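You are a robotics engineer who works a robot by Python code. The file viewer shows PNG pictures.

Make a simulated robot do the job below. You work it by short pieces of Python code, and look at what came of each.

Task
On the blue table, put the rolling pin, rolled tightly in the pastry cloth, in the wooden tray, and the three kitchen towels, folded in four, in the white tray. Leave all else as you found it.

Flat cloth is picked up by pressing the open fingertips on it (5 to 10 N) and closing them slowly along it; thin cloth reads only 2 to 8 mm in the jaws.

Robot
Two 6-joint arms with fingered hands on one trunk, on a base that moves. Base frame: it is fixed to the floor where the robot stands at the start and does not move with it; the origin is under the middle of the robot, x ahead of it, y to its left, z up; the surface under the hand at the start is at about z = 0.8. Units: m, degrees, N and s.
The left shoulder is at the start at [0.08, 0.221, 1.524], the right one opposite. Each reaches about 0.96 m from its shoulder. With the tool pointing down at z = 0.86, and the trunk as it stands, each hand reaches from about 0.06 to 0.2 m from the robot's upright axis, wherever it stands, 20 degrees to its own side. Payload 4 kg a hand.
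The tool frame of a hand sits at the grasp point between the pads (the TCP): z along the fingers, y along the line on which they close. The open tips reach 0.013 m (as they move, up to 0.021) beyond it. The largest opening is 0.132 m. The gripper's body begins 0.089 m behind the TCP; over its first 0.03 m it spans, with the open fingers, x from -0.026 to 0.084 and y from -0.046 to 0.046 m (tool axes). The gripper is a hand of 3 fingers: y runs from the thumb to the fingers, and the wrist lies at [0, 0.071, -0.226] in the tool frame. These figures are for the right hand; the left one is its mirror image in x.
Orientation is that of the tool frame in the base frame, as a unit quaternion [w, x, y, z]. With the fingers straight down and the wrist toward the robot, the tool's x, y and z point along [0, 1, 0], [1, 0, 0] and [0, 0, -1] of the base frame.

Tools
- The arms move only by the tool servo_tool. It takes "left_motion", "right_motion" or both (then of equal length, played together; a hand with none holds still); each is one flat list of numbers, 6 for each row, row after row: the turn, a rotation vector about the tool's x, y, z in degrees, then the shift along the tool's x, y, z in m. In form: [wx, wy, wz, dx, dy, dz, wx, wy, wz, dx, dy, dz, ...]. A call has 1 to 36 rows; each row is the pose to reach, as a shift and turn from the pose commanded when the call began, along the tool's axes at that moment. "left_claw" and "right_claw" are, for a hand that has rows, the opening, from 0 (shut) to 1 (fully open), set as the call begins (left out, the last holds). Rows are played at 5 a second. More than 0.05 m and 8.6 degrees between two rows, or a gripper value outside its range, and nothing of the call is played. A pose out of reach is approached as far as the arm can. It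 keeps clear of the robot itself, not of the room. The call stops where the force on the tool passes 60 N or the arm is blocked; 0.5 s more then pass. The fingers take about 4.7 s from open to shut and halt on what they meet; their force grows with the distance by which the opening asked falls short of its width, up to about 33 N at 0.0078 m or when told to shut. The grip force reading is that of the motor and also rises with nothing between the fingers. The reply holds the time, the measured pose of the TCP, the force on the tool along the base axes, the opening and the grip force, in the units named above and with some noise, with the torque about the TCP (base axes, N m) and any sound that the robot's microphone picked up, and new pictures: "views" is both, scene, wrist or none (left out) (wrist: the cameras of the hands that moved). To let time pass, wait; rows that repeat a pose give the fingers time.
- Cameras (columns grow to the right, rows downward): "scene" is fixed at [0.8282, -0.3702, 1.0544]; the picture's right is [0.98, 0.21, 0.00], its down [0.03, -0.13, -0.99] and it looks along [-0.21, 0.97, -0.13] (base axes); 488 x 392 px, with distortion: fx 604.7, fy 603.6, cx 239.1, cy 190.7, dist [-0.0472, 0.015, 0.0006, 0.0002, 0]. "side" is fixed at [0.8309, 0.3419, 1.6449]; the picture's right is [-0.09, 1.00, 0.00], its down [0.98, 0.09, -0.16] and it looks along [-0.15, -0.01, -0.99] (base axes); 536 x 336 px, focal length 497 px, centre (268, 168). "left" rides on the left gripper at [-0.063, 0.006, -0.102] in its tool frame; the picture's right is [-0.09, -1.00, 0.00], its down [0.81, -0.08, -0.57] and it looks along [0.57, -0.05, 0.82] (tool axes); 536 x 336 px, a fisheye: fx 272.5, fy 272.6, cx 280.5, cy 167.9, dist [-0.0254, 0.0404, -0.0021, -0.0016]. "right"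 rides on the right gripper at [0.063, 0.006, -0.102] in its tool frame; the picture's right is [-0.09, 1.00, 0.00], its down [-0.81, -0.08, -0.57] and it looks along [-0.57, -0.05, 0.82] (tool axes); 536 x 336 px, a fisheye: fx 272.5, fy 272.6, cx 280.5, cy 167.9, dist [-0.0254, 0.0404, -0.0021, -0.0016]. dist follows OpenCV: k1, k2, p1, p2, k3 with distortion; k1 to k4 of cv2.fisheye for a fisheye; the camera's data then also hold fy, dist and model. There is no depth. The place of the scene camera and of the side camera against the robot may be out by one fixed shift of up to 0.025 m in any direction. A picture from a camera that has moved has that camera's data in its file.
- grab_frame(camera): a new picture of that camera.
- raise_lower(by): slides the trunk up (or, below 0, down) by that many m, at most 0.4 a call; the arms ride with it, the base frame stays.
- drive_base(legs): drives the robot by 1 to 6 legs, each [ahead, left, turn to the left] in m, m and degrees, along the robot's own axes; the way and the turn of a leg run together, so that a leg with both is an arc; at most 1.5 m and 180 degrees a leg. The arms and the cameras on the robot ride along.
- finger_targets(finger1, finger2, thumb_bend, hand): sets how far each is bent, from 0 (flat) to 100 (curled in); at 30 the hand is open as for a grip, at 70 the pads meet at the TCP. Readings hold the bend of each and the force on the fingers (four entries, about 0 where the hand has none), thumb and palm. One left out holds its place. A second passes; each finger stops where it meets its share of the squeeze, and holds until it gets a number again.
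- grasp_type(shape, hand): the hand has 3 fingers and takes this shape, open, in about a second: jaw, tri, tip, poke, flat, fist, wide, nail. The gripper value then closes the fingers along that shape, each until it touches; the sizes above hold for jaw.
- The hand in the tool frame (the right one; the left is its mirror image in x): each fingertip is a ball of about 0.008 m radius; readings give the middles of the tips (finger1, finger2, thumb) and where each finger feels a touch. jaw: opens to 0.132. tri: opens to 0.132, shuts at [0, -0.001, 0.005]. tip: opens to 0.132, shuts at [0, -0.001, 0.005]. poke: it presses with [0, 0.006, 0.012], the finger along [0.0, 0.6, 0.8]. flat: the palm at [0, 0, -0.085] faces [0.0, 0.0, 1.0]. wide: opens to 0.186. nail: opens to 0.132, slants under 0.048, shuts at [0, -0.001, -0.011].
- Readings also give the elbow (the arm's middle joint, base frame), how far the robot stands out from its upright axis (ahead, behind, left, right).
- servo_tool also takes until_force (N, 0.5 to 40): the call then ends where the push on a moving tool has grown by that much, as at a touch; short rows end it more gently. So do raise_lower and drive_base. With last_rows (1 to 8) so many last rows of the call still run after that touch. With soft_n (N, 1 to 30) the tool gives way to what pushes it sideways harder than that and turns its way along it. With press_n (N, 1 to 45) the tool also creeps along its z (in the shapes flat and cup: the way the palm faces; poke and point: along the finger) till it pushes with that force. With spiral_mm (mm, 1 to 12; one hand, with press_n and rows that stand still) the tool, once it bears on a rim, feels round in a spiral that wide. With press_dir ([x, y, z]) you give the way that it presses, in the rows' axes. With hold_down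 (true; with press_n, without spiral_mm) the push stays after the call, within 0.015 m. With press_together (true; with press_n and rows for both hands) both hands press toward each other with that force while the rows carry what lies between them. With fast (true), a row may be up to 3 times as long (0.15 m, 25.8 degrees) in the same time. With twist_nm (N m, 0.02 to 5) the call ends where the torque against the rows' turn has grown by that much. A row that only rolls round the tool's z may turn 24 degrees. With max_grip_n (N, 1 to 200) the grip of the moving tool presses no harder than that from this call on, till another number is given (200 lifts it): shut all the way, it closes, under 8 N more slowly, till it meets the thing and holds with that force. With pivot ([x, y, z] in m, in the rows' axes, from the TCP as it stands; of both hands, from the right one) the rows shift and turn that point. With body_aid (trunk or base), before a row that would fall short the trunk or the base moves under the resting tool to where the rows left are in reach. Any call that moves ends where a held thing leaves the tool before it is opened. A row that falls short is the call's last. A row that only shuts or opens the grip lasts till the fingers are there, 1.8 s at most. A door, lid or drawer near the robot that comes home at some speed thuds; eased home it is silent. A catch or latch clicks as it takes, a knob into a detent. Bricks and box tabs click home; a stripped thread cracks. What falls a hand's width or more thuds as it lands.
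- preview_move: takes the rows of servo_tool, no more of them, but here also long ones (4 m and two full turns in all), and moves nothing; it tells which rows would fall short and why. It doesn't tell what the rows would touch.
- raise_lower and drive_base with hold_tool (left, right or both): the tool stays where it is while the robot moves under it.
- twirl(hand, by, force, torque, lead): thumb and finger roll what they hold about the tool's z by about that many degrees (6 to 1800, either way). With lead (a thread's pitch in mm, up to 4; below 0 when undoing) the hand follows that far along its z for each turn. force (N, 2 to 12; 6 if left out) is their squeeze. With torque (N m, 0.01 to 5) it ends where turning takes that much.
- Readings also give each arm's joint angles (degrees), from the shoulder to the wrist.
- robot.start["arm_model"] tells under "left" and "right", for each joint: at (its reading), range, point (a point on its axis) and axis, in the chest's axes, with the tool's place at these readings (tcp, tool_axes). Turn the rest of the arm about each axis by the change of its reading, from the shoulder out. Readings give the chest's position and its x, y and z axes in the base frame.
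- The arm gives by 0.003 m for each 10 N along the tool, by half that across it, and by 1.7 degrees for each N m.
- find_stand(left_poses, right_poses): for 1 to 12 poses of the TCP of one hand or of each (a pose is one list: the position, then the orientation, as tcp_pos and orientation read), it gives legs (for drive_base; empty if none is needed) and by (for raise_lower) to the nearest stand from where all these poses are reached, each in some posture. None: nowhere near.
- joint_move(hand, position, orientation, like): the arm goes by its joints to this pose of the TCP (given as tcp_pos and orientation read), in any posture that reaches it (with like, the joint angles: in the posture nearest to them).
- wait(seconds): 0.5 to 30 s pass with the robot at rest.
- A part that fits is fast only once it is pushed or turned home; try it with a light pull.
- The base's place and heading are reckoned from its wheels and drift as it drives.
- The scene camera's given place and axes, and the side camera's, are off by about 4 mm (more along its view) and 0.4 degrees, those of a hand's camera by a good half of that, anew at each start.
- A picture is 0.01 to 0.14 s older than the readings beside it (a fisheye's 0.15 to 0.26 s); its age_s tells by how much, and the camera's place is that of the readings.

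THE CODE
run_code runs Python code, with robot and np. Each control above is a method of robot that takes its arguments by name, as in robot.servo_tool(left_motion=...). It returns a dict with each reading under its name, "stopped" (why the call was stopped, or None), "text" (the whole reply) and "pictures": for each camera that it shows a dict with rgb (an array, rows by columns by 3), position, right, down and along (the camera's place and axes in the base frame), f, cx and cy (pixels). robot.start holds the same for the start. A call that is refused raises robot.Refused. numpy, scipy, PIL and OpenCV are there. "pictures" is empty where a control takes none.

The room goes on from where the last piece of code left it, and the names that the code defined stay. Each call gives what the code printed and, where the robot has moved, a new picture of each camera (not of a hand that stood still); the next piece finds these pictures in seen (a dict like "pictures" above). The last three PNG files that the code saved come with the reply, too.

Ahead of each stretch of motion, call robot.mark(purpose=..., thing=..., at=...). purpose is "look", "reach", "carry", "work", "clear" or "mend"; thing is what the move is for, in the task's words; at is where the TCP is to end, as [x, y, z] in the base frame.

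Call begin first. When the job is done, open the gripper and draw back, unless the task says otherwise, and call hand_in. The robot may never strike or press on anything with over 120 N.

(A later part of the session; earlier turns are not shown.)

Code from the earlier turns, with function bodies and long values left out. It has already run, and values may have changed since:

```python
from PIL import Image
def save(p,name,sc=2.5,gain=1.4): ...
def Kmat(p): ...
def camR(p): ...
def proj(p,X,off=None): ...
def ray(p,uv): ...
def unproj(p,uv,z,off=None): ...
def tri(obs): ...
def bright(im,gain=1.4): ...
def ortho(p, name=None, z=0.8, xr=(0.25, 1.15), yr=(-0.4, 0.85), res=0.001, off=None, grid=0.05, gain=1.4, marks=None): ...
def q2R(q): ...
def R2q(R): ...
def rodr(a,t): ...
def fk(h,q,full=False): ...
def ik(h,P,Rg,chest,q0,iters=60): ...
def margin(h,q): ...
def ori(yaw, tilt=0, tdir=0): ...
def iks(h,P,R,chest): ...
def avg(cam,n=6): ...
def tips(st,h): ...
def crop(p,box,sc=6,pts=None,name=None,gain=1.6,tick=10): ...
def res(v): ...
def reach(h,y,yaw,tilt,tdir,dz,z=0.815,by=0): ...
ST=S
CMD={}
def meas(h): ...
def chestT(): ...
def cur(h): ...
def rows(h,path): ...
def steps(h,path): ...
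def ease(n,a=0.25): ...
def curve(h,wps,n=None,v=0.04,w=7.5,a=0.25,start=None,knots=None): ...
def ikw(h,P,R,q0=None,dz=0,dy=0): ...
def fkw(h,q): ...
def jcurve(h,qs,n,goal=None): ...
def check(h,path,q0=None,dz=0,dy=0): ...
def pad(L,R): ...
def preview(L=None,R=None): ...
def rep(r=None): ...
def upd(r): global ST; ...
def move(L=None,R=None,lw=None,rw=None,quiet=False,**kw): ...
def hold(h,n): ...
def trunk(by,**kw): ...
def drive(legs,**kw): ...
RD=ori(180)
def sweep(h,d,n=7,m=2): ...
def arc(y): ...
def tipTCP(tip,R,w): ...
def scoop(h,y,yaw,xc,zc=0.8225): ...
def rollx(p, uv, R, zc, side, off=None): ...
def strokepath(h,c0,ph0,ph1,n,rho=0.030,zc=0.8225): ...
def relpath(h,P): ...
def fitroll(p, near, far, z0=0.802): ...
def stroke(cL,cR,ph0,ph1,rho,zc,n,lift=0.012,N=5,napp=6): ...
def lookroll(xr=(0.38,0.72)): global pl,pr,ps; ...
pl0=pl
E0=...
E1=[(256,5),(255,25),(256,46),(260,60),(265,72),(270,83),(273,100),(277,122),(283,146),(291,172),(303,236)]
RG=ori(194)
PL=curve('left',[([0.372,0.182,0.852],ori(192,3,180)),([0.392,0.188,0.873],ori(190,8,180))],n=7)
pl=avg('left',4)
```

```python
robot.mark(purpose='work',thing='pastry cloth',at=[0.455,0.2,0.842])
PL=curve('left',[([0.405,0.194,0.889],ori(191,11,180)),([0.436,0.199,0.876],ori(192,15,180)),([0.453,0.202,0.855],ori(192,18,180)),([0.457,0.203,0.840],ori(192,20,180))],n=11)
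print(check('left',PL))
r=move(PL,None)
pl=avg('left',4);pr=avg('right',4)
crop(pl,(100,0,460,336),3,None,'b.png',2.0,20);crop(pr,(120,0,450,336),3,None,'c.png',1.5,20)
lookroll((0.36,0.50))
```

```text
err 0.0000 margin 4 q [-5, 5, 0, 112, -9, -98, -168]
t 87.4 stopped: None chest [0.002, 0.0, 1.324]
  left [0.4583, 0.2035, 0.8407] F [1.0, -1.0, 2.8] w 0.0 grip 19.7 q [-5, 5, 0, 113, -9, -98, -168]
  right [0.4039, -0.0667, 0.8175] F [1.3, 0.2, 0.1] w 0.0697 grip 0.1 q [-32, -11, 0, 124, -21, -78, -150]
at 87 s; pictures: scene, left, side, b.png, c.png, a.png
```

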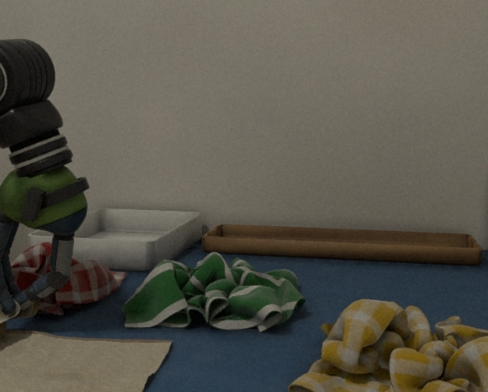

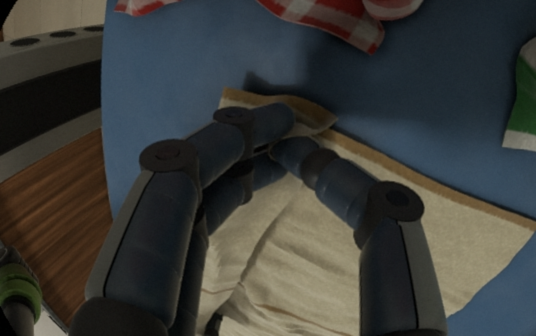

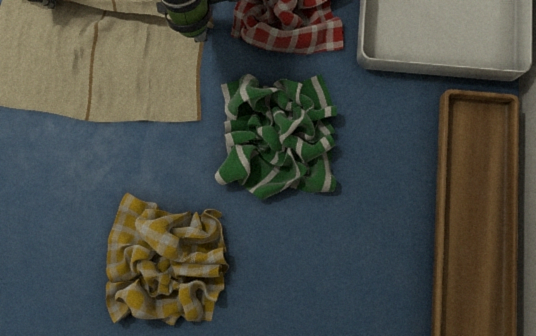

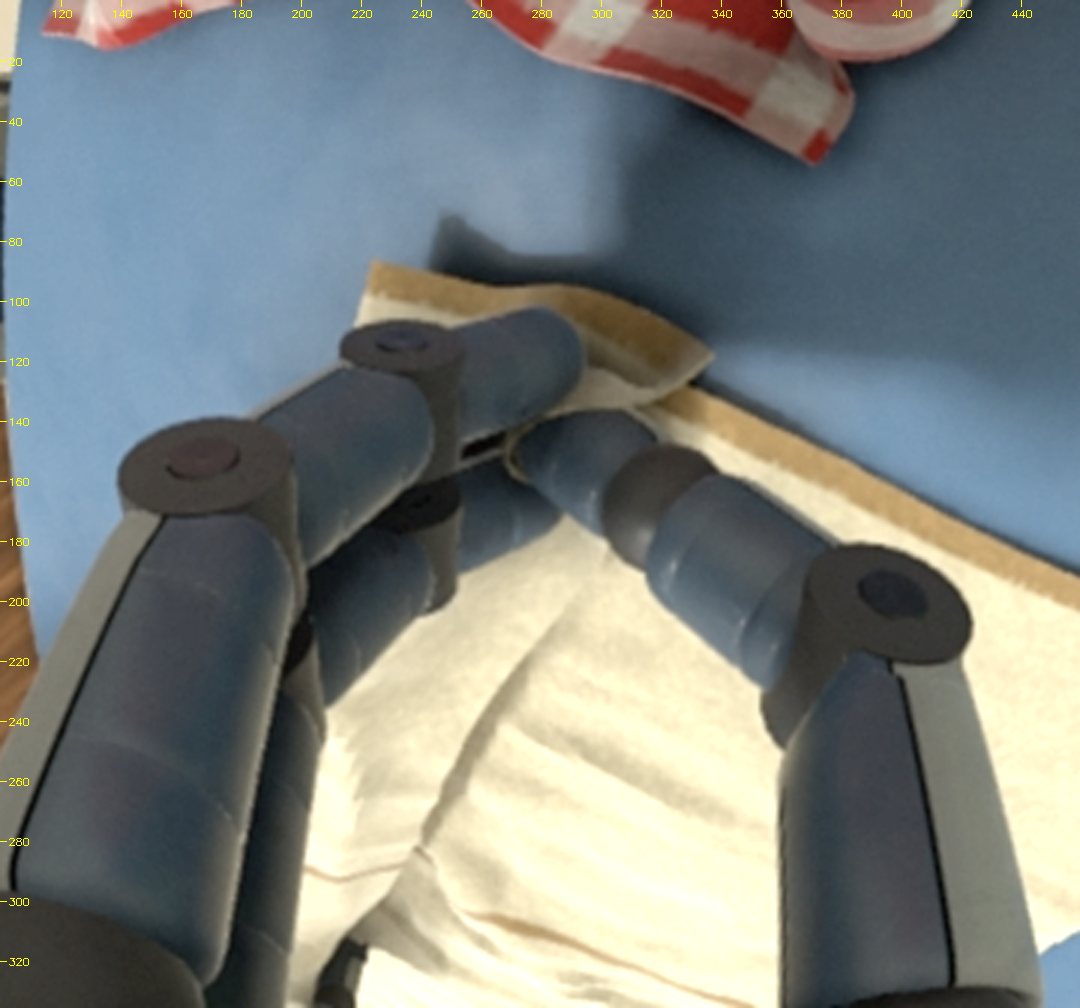

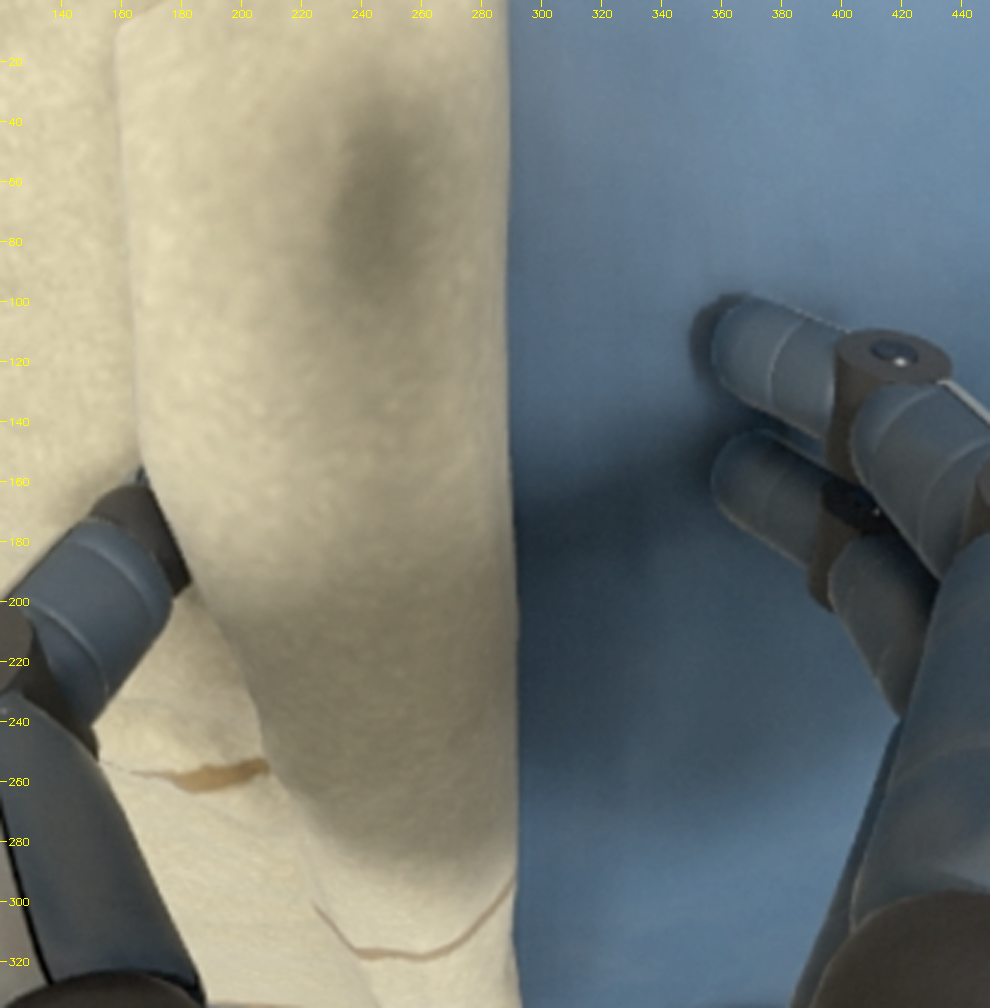

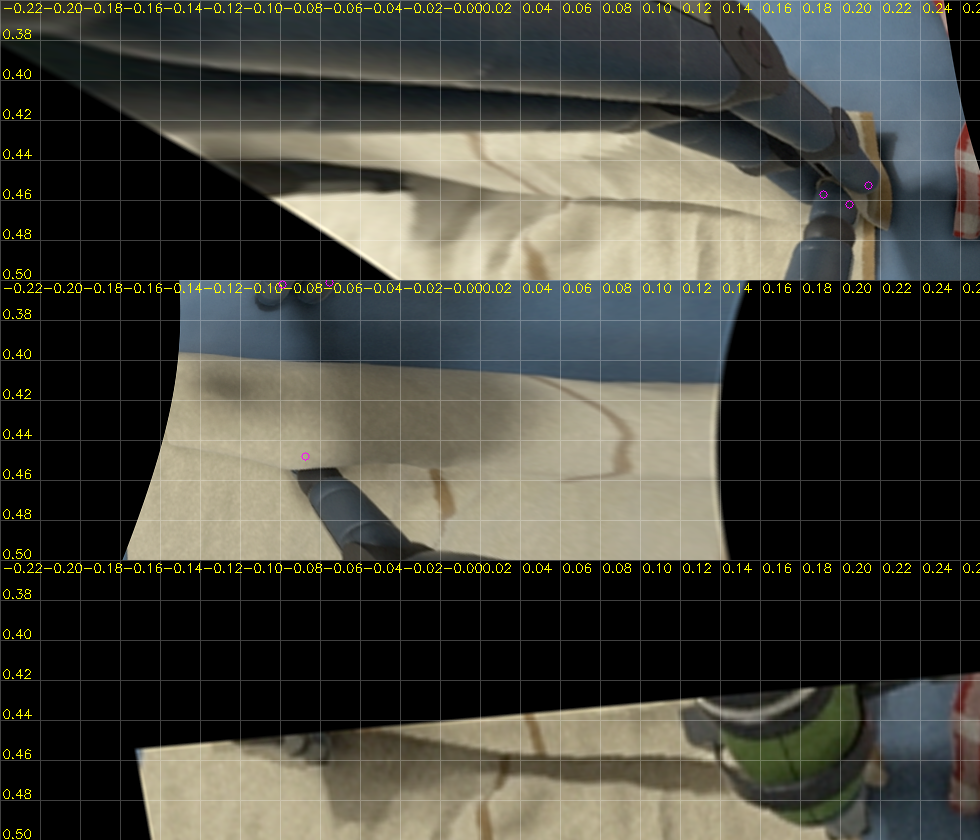

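```python
robot.mark(purpose='reach',thing='rolling pin in the pastry cloth',at=[0.43,0.12,0.83])
pL=cur('left')[0];pR=cur('right')[0]
PL=curve('left',[(pL+[0.012,0,0.001],ori(192,18,180)),(pL+[0.02,0,0.012],ori(191,14,180)),([0.465,0.185,0.88],ori(188,4,180)),([0.43,0.122,0.885],ori(182,12,0))],n=14,knots=[0,.25,.42,.65,1])
PR=curve('right',[(pR+[0.018,0,0.0],RD),(pR+[0.022,0,0.025],RD),(pR+[0.02,0,0.058],ori(180,4,0)),([0.42,-0.07,0.885],ori(180,12,0))],n=14,knots=[0,.25,.45,.7,1])
print(check('left',PL),check('right',PR))
move(PL,PR,lw=0.056,rw=0.068)
pl=avg('left',4);pr=avg('right',4)
crop(pl,(130,0,460,336),3,None,'b.png',1.7,20);crop(pr,(120,0,450,336),3,None,'c.png',1.4,20)
lookroll((0.36,0.52))
```

```text
err 0.0000 margin 4 q [-23, -15, 0, 135, -20, -72, -157] err 0.0001 margin 14 q [-34, -12, 0, 133, -27, -76, -150]
t 90.8 stopped: None chest [0.001, 0.0, 1.324]
  left [0.4306, 0.1221, 0.8847] F [1.7, -0.9, -0.1] w 0.056 grip 0.1 q [-23, -15, 0, 135, -20, -72, -157]
  right [0.4199, -0.0705, 0.8848] F [0.1, 0.4, 0.9] w 0.068 grip 0.1 q [-34, -13, 0, 133, -28, -75, -150]
at 91 s; pictures: scene, right, left, side, b.png, c.png, a.png
```

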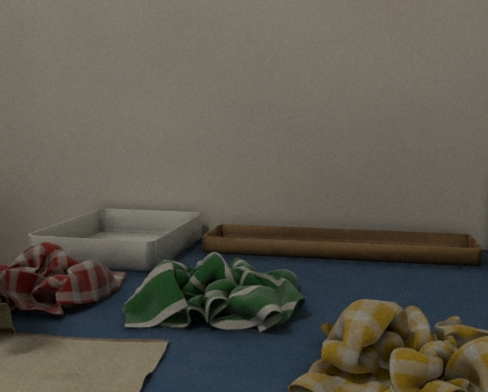

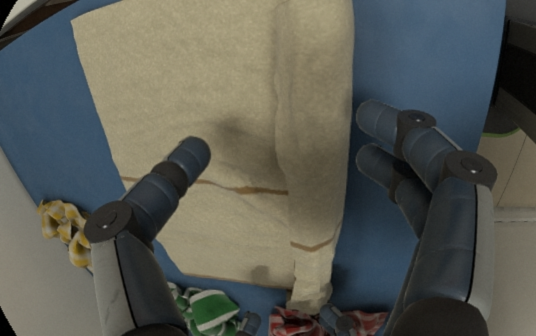

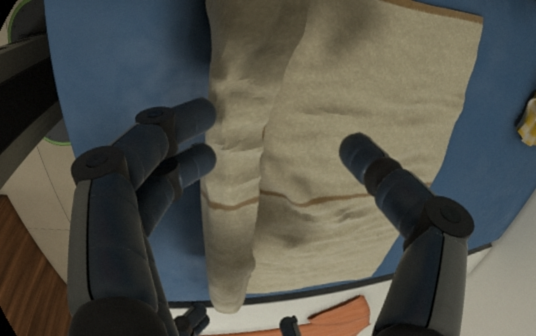

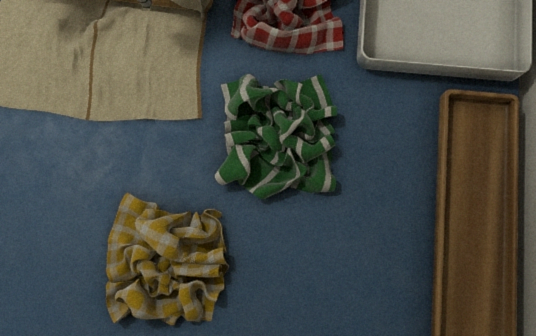

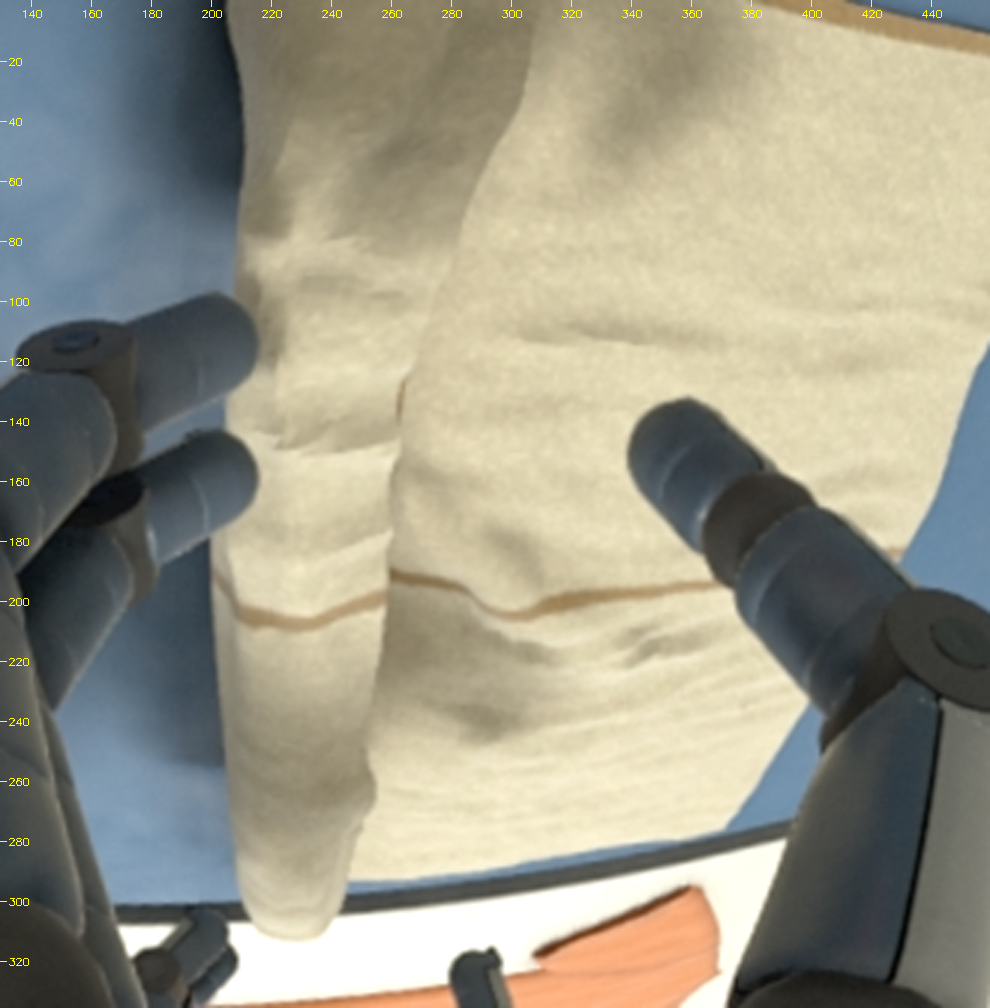

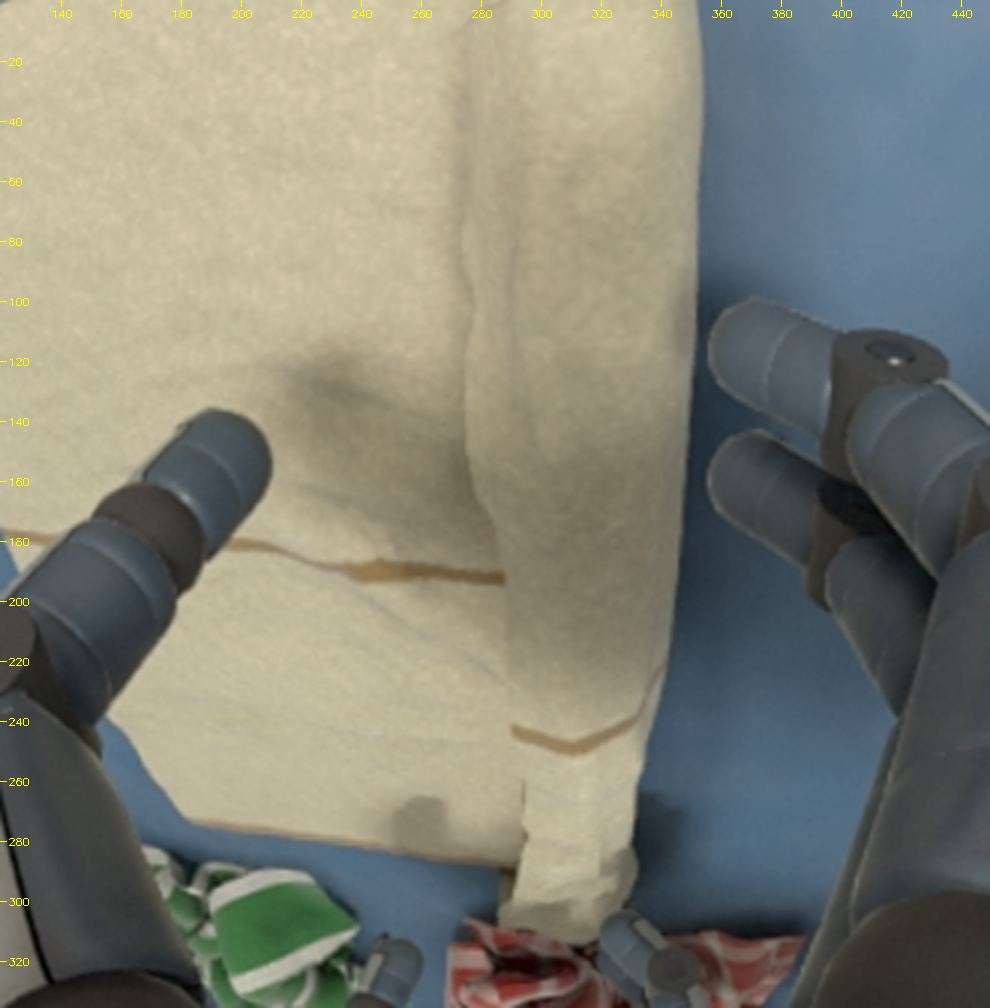

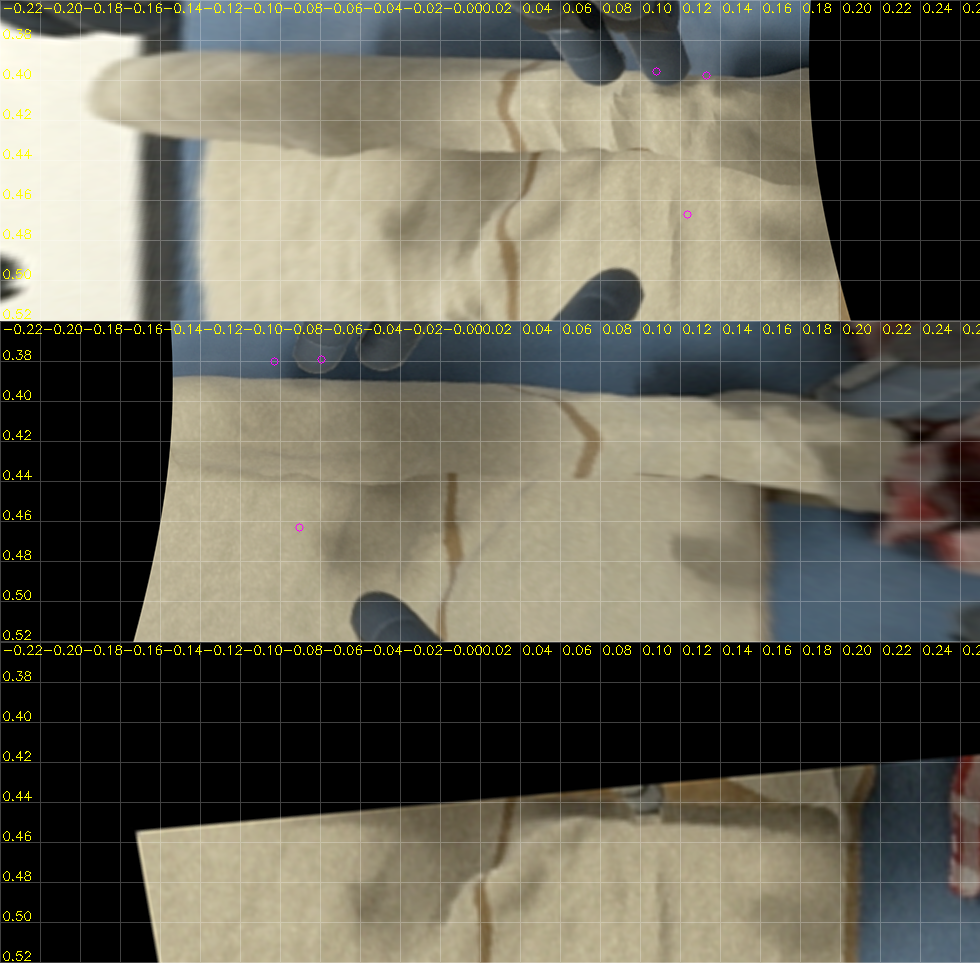

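```python
GY={'left':0.125,'right':-0.07}; GYAW={'left':181,'right':180}
def gpose(h,c,zc,lean,dy=0.0,up=0.0015):
    R=ori(GYAW[h],lean,0); return (np.array([c,GY[h],zc])-R@np.array([0,-dy,0.005+up]),R)
def gripturn(c0,c1,l0=17,l1=-31,zc=0.8215,lift=0.003,approach=True,n=9):
    if approach:
        P={h:curve(h,[(gpose(h,c0[h],zc,l0-2)[0]+[0,0,0.025],ori(GYAW[h],l0-2,0)),gpose(h,c0[h],zc,l0)],n=7) for h in c0}
        print([check(h,P[h]) for h in P]); move(P['left'],P['right'],lw=0.054,rw=0.054,quiet=True)
    r=move(hold('left',4),hold('right',4),lw=0,rw=0,max_grip_n=14)
    P={h:[gpose(h,c0[h]+(c1[h]-c0[h])*t,zc+lift*t*t,l0+(l1-l0)*t) for t in ease(n)] for h in c0}
    print([check(h,P[h]) for h in P],steps('left',P['left'])); move(P['left'],P['right'])
robot.mark(purpose='work',thing='rolling pin in the pastry cloth',at=[0.43,0.125,0.83])
print(check('left',[gpose('left',0.429,0.8245,-31)]),check('right',[gpose('right',0.429,0.8245,-31)]))
gripturn({'left':0.418,'right':0.411},{'left':0.430,'right':0.429})
pl=avg('left',4);pr=avg('right',4)
crop(pl,(130,0,460,336),3,None,'b.png',1.7,20);crop(pr,(120,0,450,336),3,None,'c.png',1.4,20)
lookroll((0.36,0.52))
```

```text
err 0.0000 margin 5 q [-13, 9, 0, 105, -3, -105, -167] err 0.0000 margin 11 q [-20, 11, 0, 102, -3, -104, -161]
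['err 0.0001 margin 12 q [-25, -23, 0, 129, -26, -55, -149]', 'err 0.0001 margin 15 q [-37, -19, 0, 126, -35, -62, -139]']
t 96.9 stopped: None chest [-0.0, 0.0, 1.324]
  left [0.4153, 0.125, 0.8296] F [-0.1, -1.1, 3.6] w 0.0312 grip 5.5 q [-26, -24, 0, 130, -27, -55, -149]
  right [0.4082, -0.07, 0.8305] F [-1.2, -0.4, 6.3] w 0.0306 grip 4.9 q [-38, -20, 0, 127, -36, -61, -138]
['err 0.0000 margin 5 q [-13, 9, 0, 104, -3, -105, -167]', 'err 0.0000 margin 11 q [-20, 11, 0, 101, -3, -104, -161]'] (np.float64(0.002382989149513623), np.float64(6.509026188660058))
t 99.5 stopped: None chest [0.002, 0.0, 1.324]
  left [0.4347, 0.1249, 0.8325] F [1.0, 0.0, 5.8] w 0.0329 grip 11.9 q [-13, 8, 0, 106, -3, -105, -167]
  right [0.4347, -0.0699, 0.8346] F [2.1, -0.9, 12.8] w 0.0306 grip 14.1 q [-21, 10, 0, 104, -4, -104, -161]
at 100 s; pictures: scene, right, left, side, b.png, c.png, a.png
```

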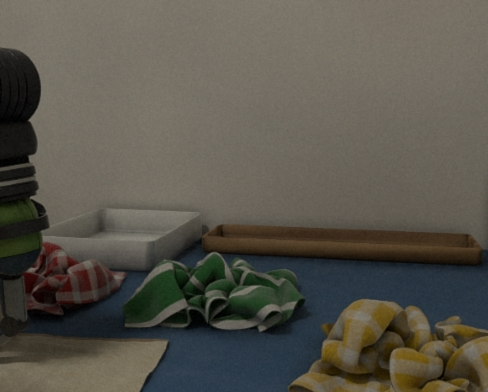

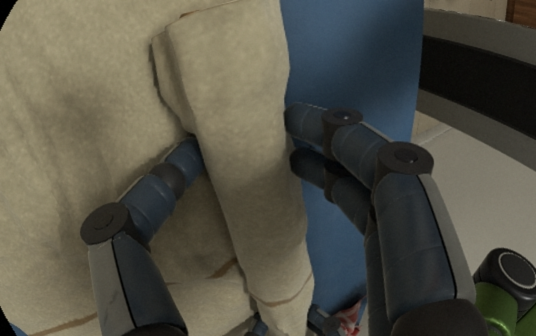

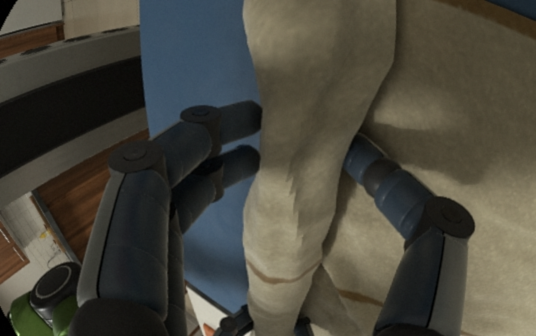

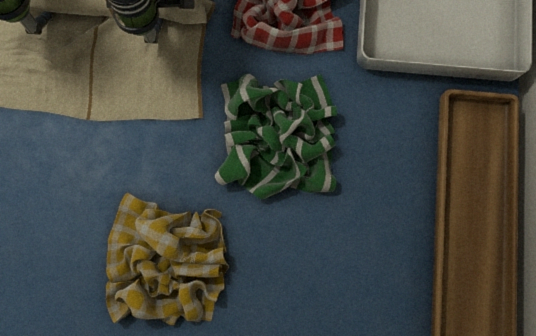

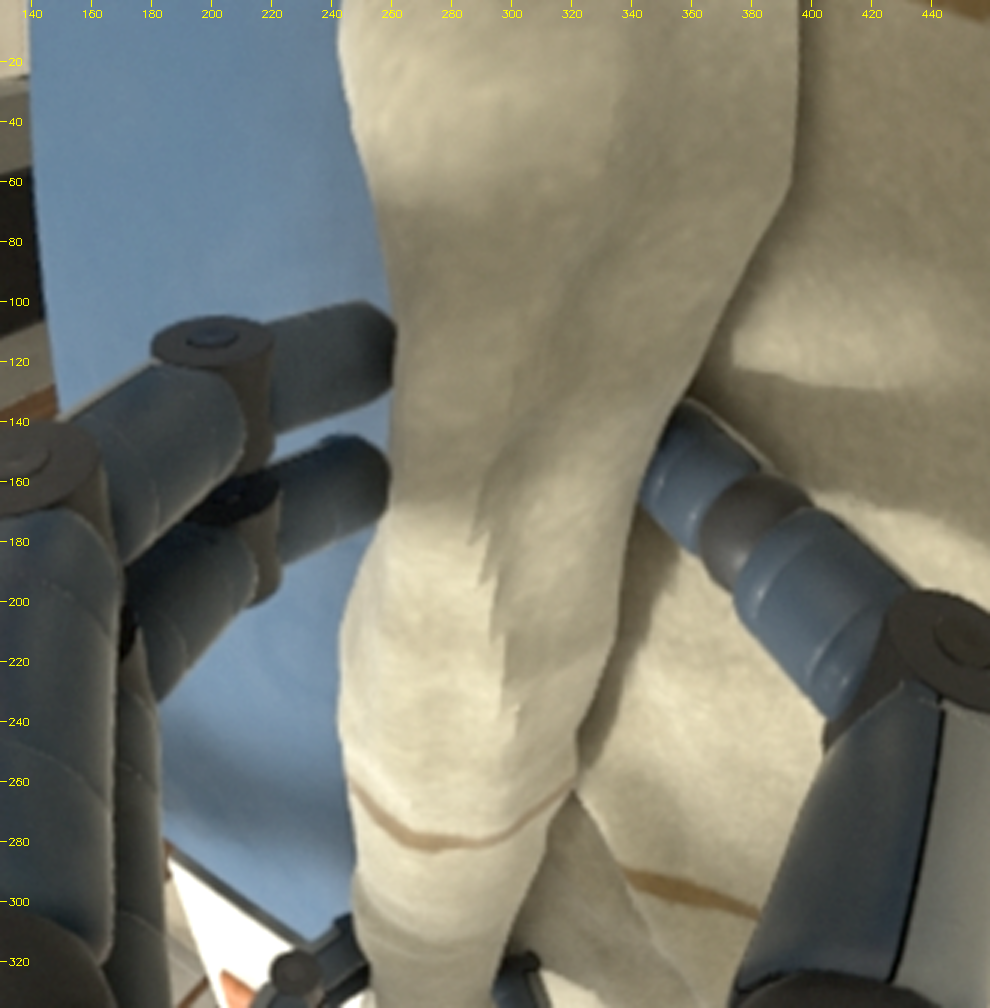

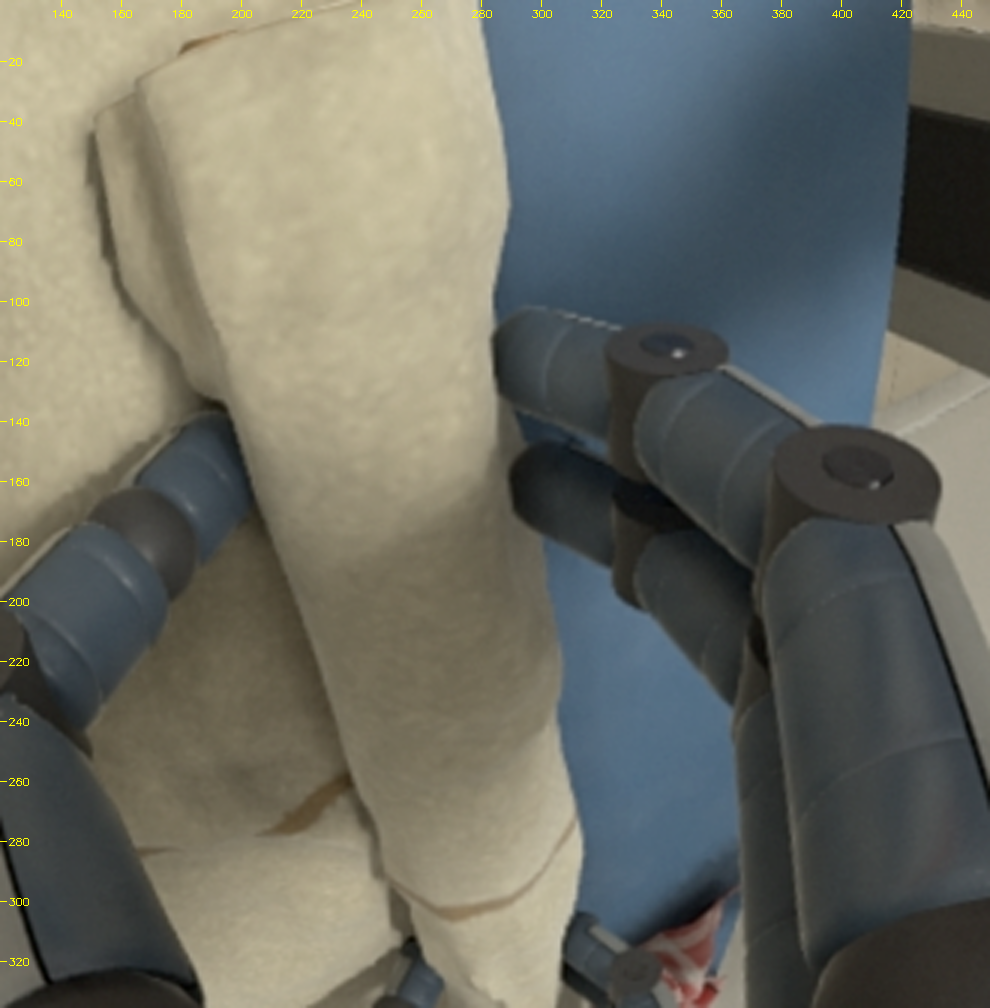

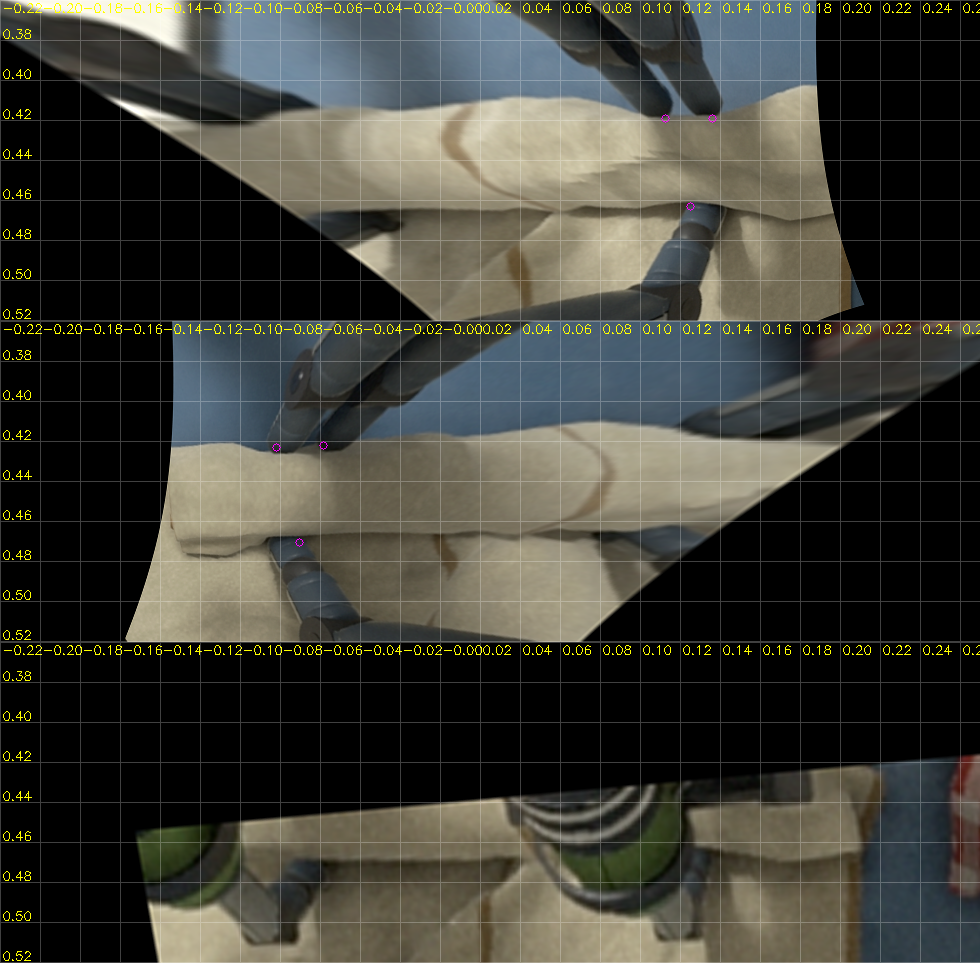

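```python
for h in ('left','right'): print(h,tips(ST,h).round(4).tolist(),ST[h+'_fingertips'],ST[h+'_finger forces'],ST[h+'_bend'],ST[h+'_wrist_torque'])
print(ST['text'])
ps=avg('side',8);pc=avg('scene',8)
a=crop(ps,(0,0,230,135),5,None,None,1.8,20);b=crop(pc,(0,280,230,392),5,None,None,2.0,20)
Image.fromarray(np.r_[a,b]).save('c.png')
```

```text
left [[0.4192, 0.1364, 0.8362], [0.4191, 0.1128, 0.8355], [0.463, 0.1254, 0.8111]] [[-0.0117, 0.0151, 0.0047], [0.0119, 0.0151, 0.0054], [0.0, -0.0353, 0.004]] [0.1, 0.1, 0.0, 0.0, 12.0, 0.1] [66.0, 66.0, 53.0] [0.08, -0.2, -0.04]
right [[0.4234, -0.0817, 0.8333], [0.4225, -0.0581, 0.8324], [0.471, -0.0702, 0.8109]] [[0.0117, 0.0093, 0.0067], [-0.0119, 0.0095, 0.0079], [0.0005, -0.0432, 0.0028]] [0.8, 0.1, 0.0, 0.0, 9.3, 0.0] [69.0, 68.0, 48.0] [0.06, -0.56, -0.05]
time: 99.5
left_tcp_pos: [0.4347, 0.1249, 0.8325]
left_orientation: [0.186, 0.687, -0.677, -0.188]
left_contact_force: [1.0, 0.0, 5.8]
left_wrist_torque: [0.08, -0.2, -0.04]
left_width: 0.0329
left_finger_force: 11.9
left_shape: jaw
left_bend: [66.0, 66.0, 53.0]
left_finger forces: [0.1, 0.1, 0.0, 0.0, 12.0, 0.1]
left_fingertips: [[-0.0117, 0.0151, 0.0047], [0.0119, 0.0151, 0.0054], [0.0, -0.0353, 0.004]]
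left_touch: [-, -, [0.0, -0.0298, 0.0049]]
left_joint angles: [-13.3, 8.3, 0.0, 105.8, -2.7, -105.1, -166.9]
left_elbow: [0.169, 0.2, 0.958]
right_tcp_pos: [0.4347, -0.0699, 0.8346]
right_orientation: [0.18, 0.686, -0.682, -0.179]
right_contact_force: [2.1, -0.9, 12.8]
right_wrist_torque: [0.06, -0.56, -0.05]
right_width: 0.0306
right_finger_force: 14.1
right_shape: jaw
right_bend: [69.0, 68.0, 48.0]
right_finger forces: [0.8, 0.1, 0.0, 0.0, 9.3, 0.0]
right_fingertips: [[0.0117, 0.0093, 0.0067], [-0.0119, 0.0095, 0.0079], [0.0005, -0.0432, 0.0028]]
right_touch: [[0.0111, 0.0015, 0.0071], -, [0.0003, -0.047, 0.012]]
right_joint angles: [-20.6, 10.0, 0.0, 104.2, -3.8, -104.1, -161.0]
right_elbow: [0.176, -0.185, 0.961]
left joints allow a turn about the tool's z of: [0.0, -40.0]
right joints allow a turn about the tool's z of: [30.0, -10.0]
trunk travel left (down, up): [-0.576, 0.264]
robot x, y, heading: [-0.004, 0.0007, 0.2]
stands out: [0.55, 0.29, 0.31, 0.31]
chest position: [0.0017, 0.0001, 1.3238]
chest axes: [[1.0, 0.0, -0.0012], [0.0, 1.0, -0.0001], [0.0012, 0.0001, 1.0]]
at 100 s; pictures: c.png
```

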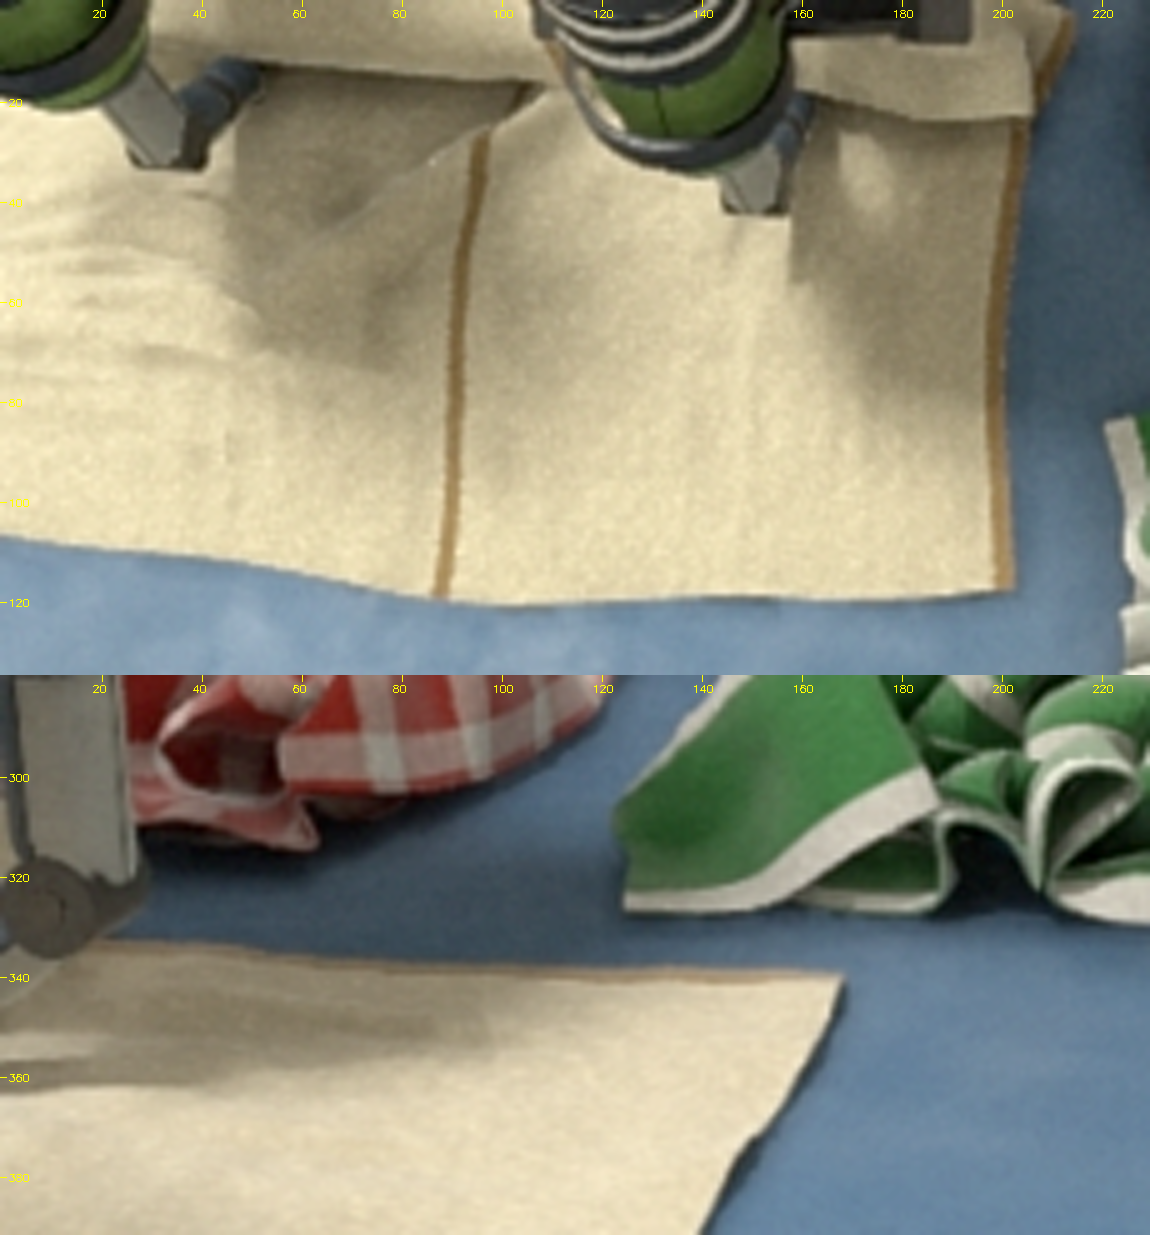

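```python
robot.mark(purpose='work',thing='rolling pin in the pastry cloth',at=[0.40,0.127,0.843])
CMD.clear()
P={}
for h,y in (('left',0.127),('right',-0.072)):
    p,R=cur(h); P[h]=curve(h,[([p[0]-0.004,y,0.845],R),([0.405,y,0.848],R)],n=8)
print([check(h,P[h]) for h in P])
move(P['left'],P['right'],max_grip_n=28)
for h in ('left','right'): print(h,tips(ST,h).round(4).tolist(),ST[h+'_finger forces'],ST[h+'_bend'])
pl=avg('left',4);pr=avg('right',4)
crop(pl,(130,0,460,336),3,None,'b.png',1.7,20);crop(pr,(120,0,450,336),3,None,'c.png',1.4,20)
```

```text
['err 0.0001 margin 5 q [-14, 5, 0, 112, -3, -108, -167]', 'err 0.0001 margin 8 q [-22, 7, 0, 110, -4, -107, -160]']
t 101.8 stopped: None chest [0.002, -0.0, 1.324]
  left [0.4063, 0.1269, 0.8501] F [2.6, 0.1, 12.4] w 0.0087 grip 18.0 q [-14, 5, 0, 113, -3, -109, -166]
  right [0.4063, -0.0722, 0.8498] F [4.4, -1.7, 14.6] w 0.0163 grip 5.3 q [-22, 7, 0, 110, -4, -108, -160]
left [[0.4075, 0.139, 0.8473], [0.4046, 0.1143, 0.8467], [0.4211, 0.1272, 0.8407]] [0.1, 0.0, 0.1, 0.1, 7.0, 0.1] [75.0, 73.0, 62.0]
right [[0.4039, -0.0843, 0.8455], [0.4035, -0.0595, 0.8457], [0.4317, -0.0723, 0.8314]] [0.0, 0.2, 0.0, 0.1, 3.4, 0.1] [73.0, 73.0, 55.0]
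at 102 s; pictures: scene, right, left, side, b.png, c.png
```

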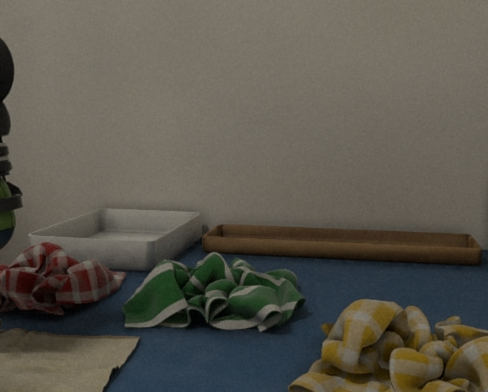

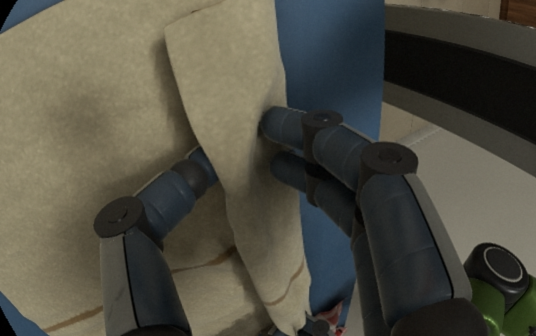

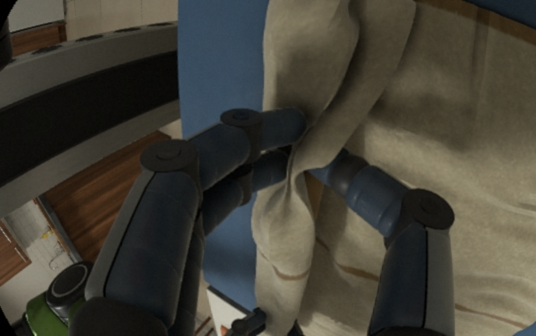

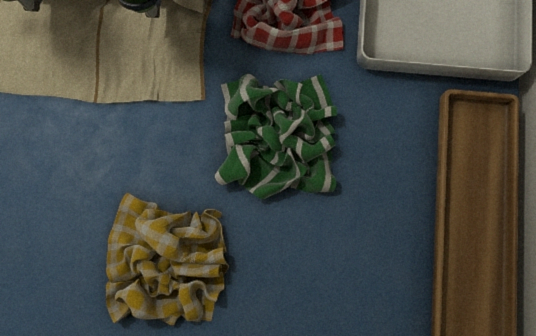

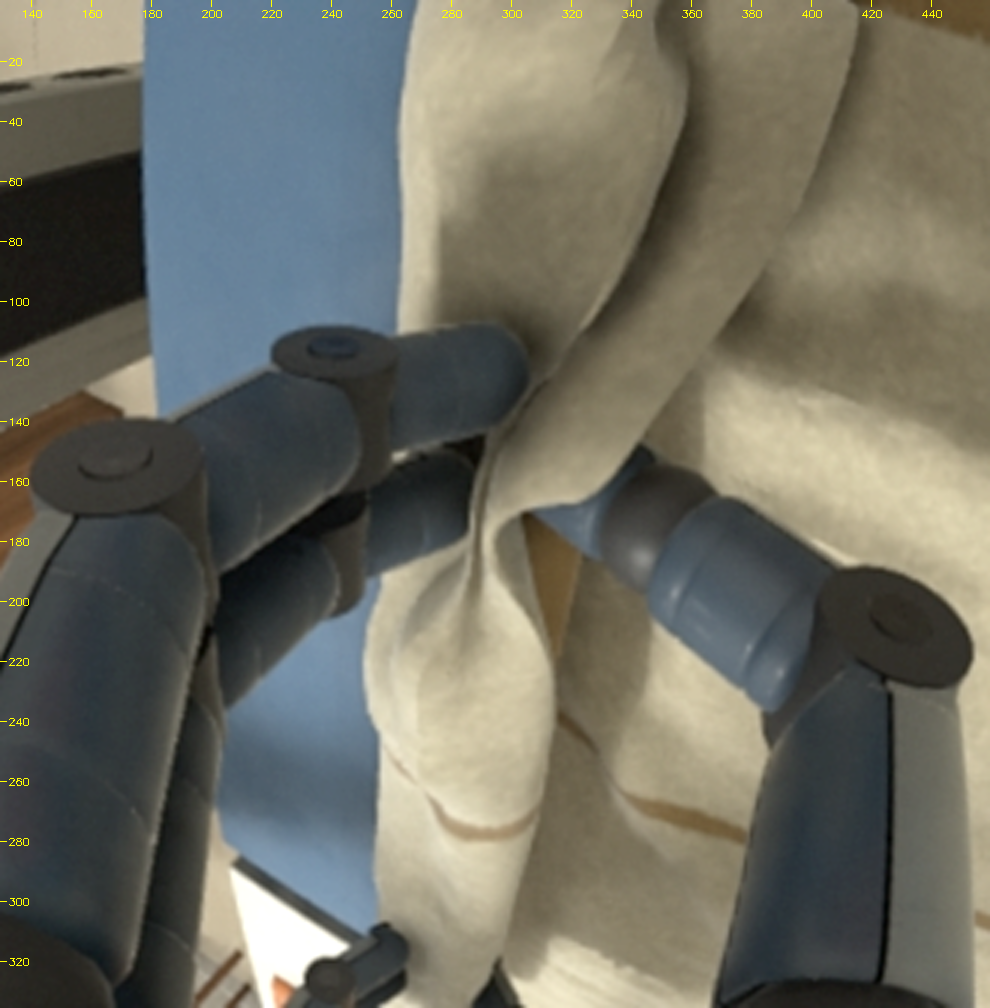

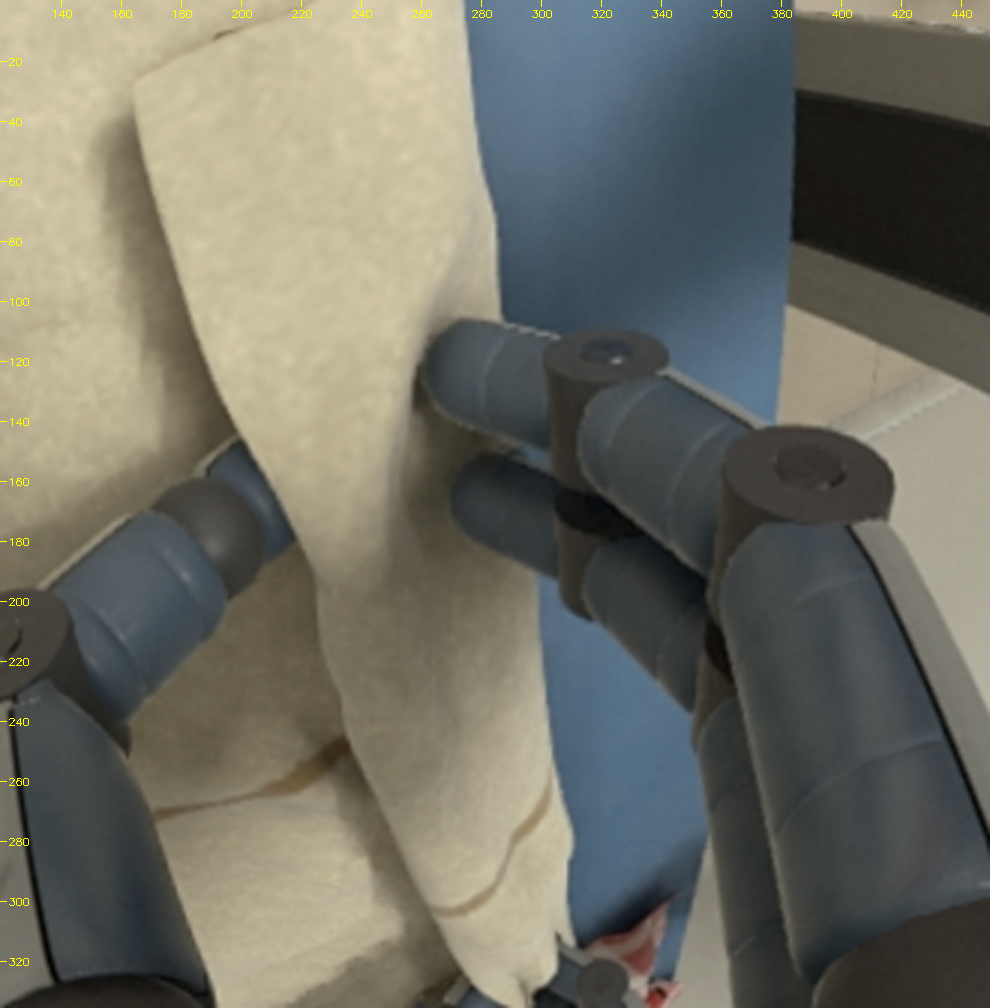

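```python
robot.mark(purpose='mend',thing='pastry cloth',at=[0.43,0.127,0.856])
P={}
for h,y in (('left',0.127),('right',-0.072)):
    p,R=cur(h); P[h]=curve(h,[([0.408,y,0.859],R)],n=4,a=0); P[h]+=curve(h,[([0.428,y,0.857],ori(GYAW[h]+(3 if h=='left' else 0),-27,0))],n=5,start=P[h][-1])
print([check(h,P[h]) for h in P])
move(P['left'],P['right'],lw=0,rw=0,max_grip_n=12)
for h in ('left','right'): print(h,tips(ST,h).round(4).tolist(),ST[h+'_finger forces'],ST[h+'_bend'])
pl=avg('left',4);pr=avg('right',4)
crop(pl,(130,0,460,336),3,None,'b.png',1.7,20);crop(pr,(120,0,450,336),3,None,'c.png',1.4,20)
lookroll((0.36,0.64))
```

```text
['err 0.0001 margin 5 q [-14, 7, 0, 112, -6, -107, -165]', 'err 0.0000 margin 6 q [-21, 9, 0, 109, -5, -106, -161]']
t 104.8 stopped: None chest [0.003, 0.0, 1.324]
  left [0.4275, 0.1271, 0.8546] F [-0.4, -1.5, 0.5] w 0.004 grip 12.0 q [-14, 7, 0, 112, -6, -107, -165]
  right [0.4263, -0.0721, 0.8528] F [0.6, 0.2, 0.0] w 0.0101 grip 11.6 q [-21, 9, 0, 109, -4, -107, -161]
left [[0.4277, 0.1397, 0.8503], [0.4302, 0.1152, 0.8485], [0.4405, 0.1283, 0.8459]] [0.0, 0.0, 0.0, 0.0, 0.0, 0.0] [74.0, 75.0, 64.0]
right [[0.4322, -0.084, 0.8474], [0.4324, -0.0602, 0.8472], [0.4451, -0.0717, 0.8407]] [0.0, 0.0, 0.1, 0.1, 0.0, 0.0] [76.0, 76.0, 60.0]
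at 105 s; pictures: scene, right, left, side, b.png, c.png, a.png
```

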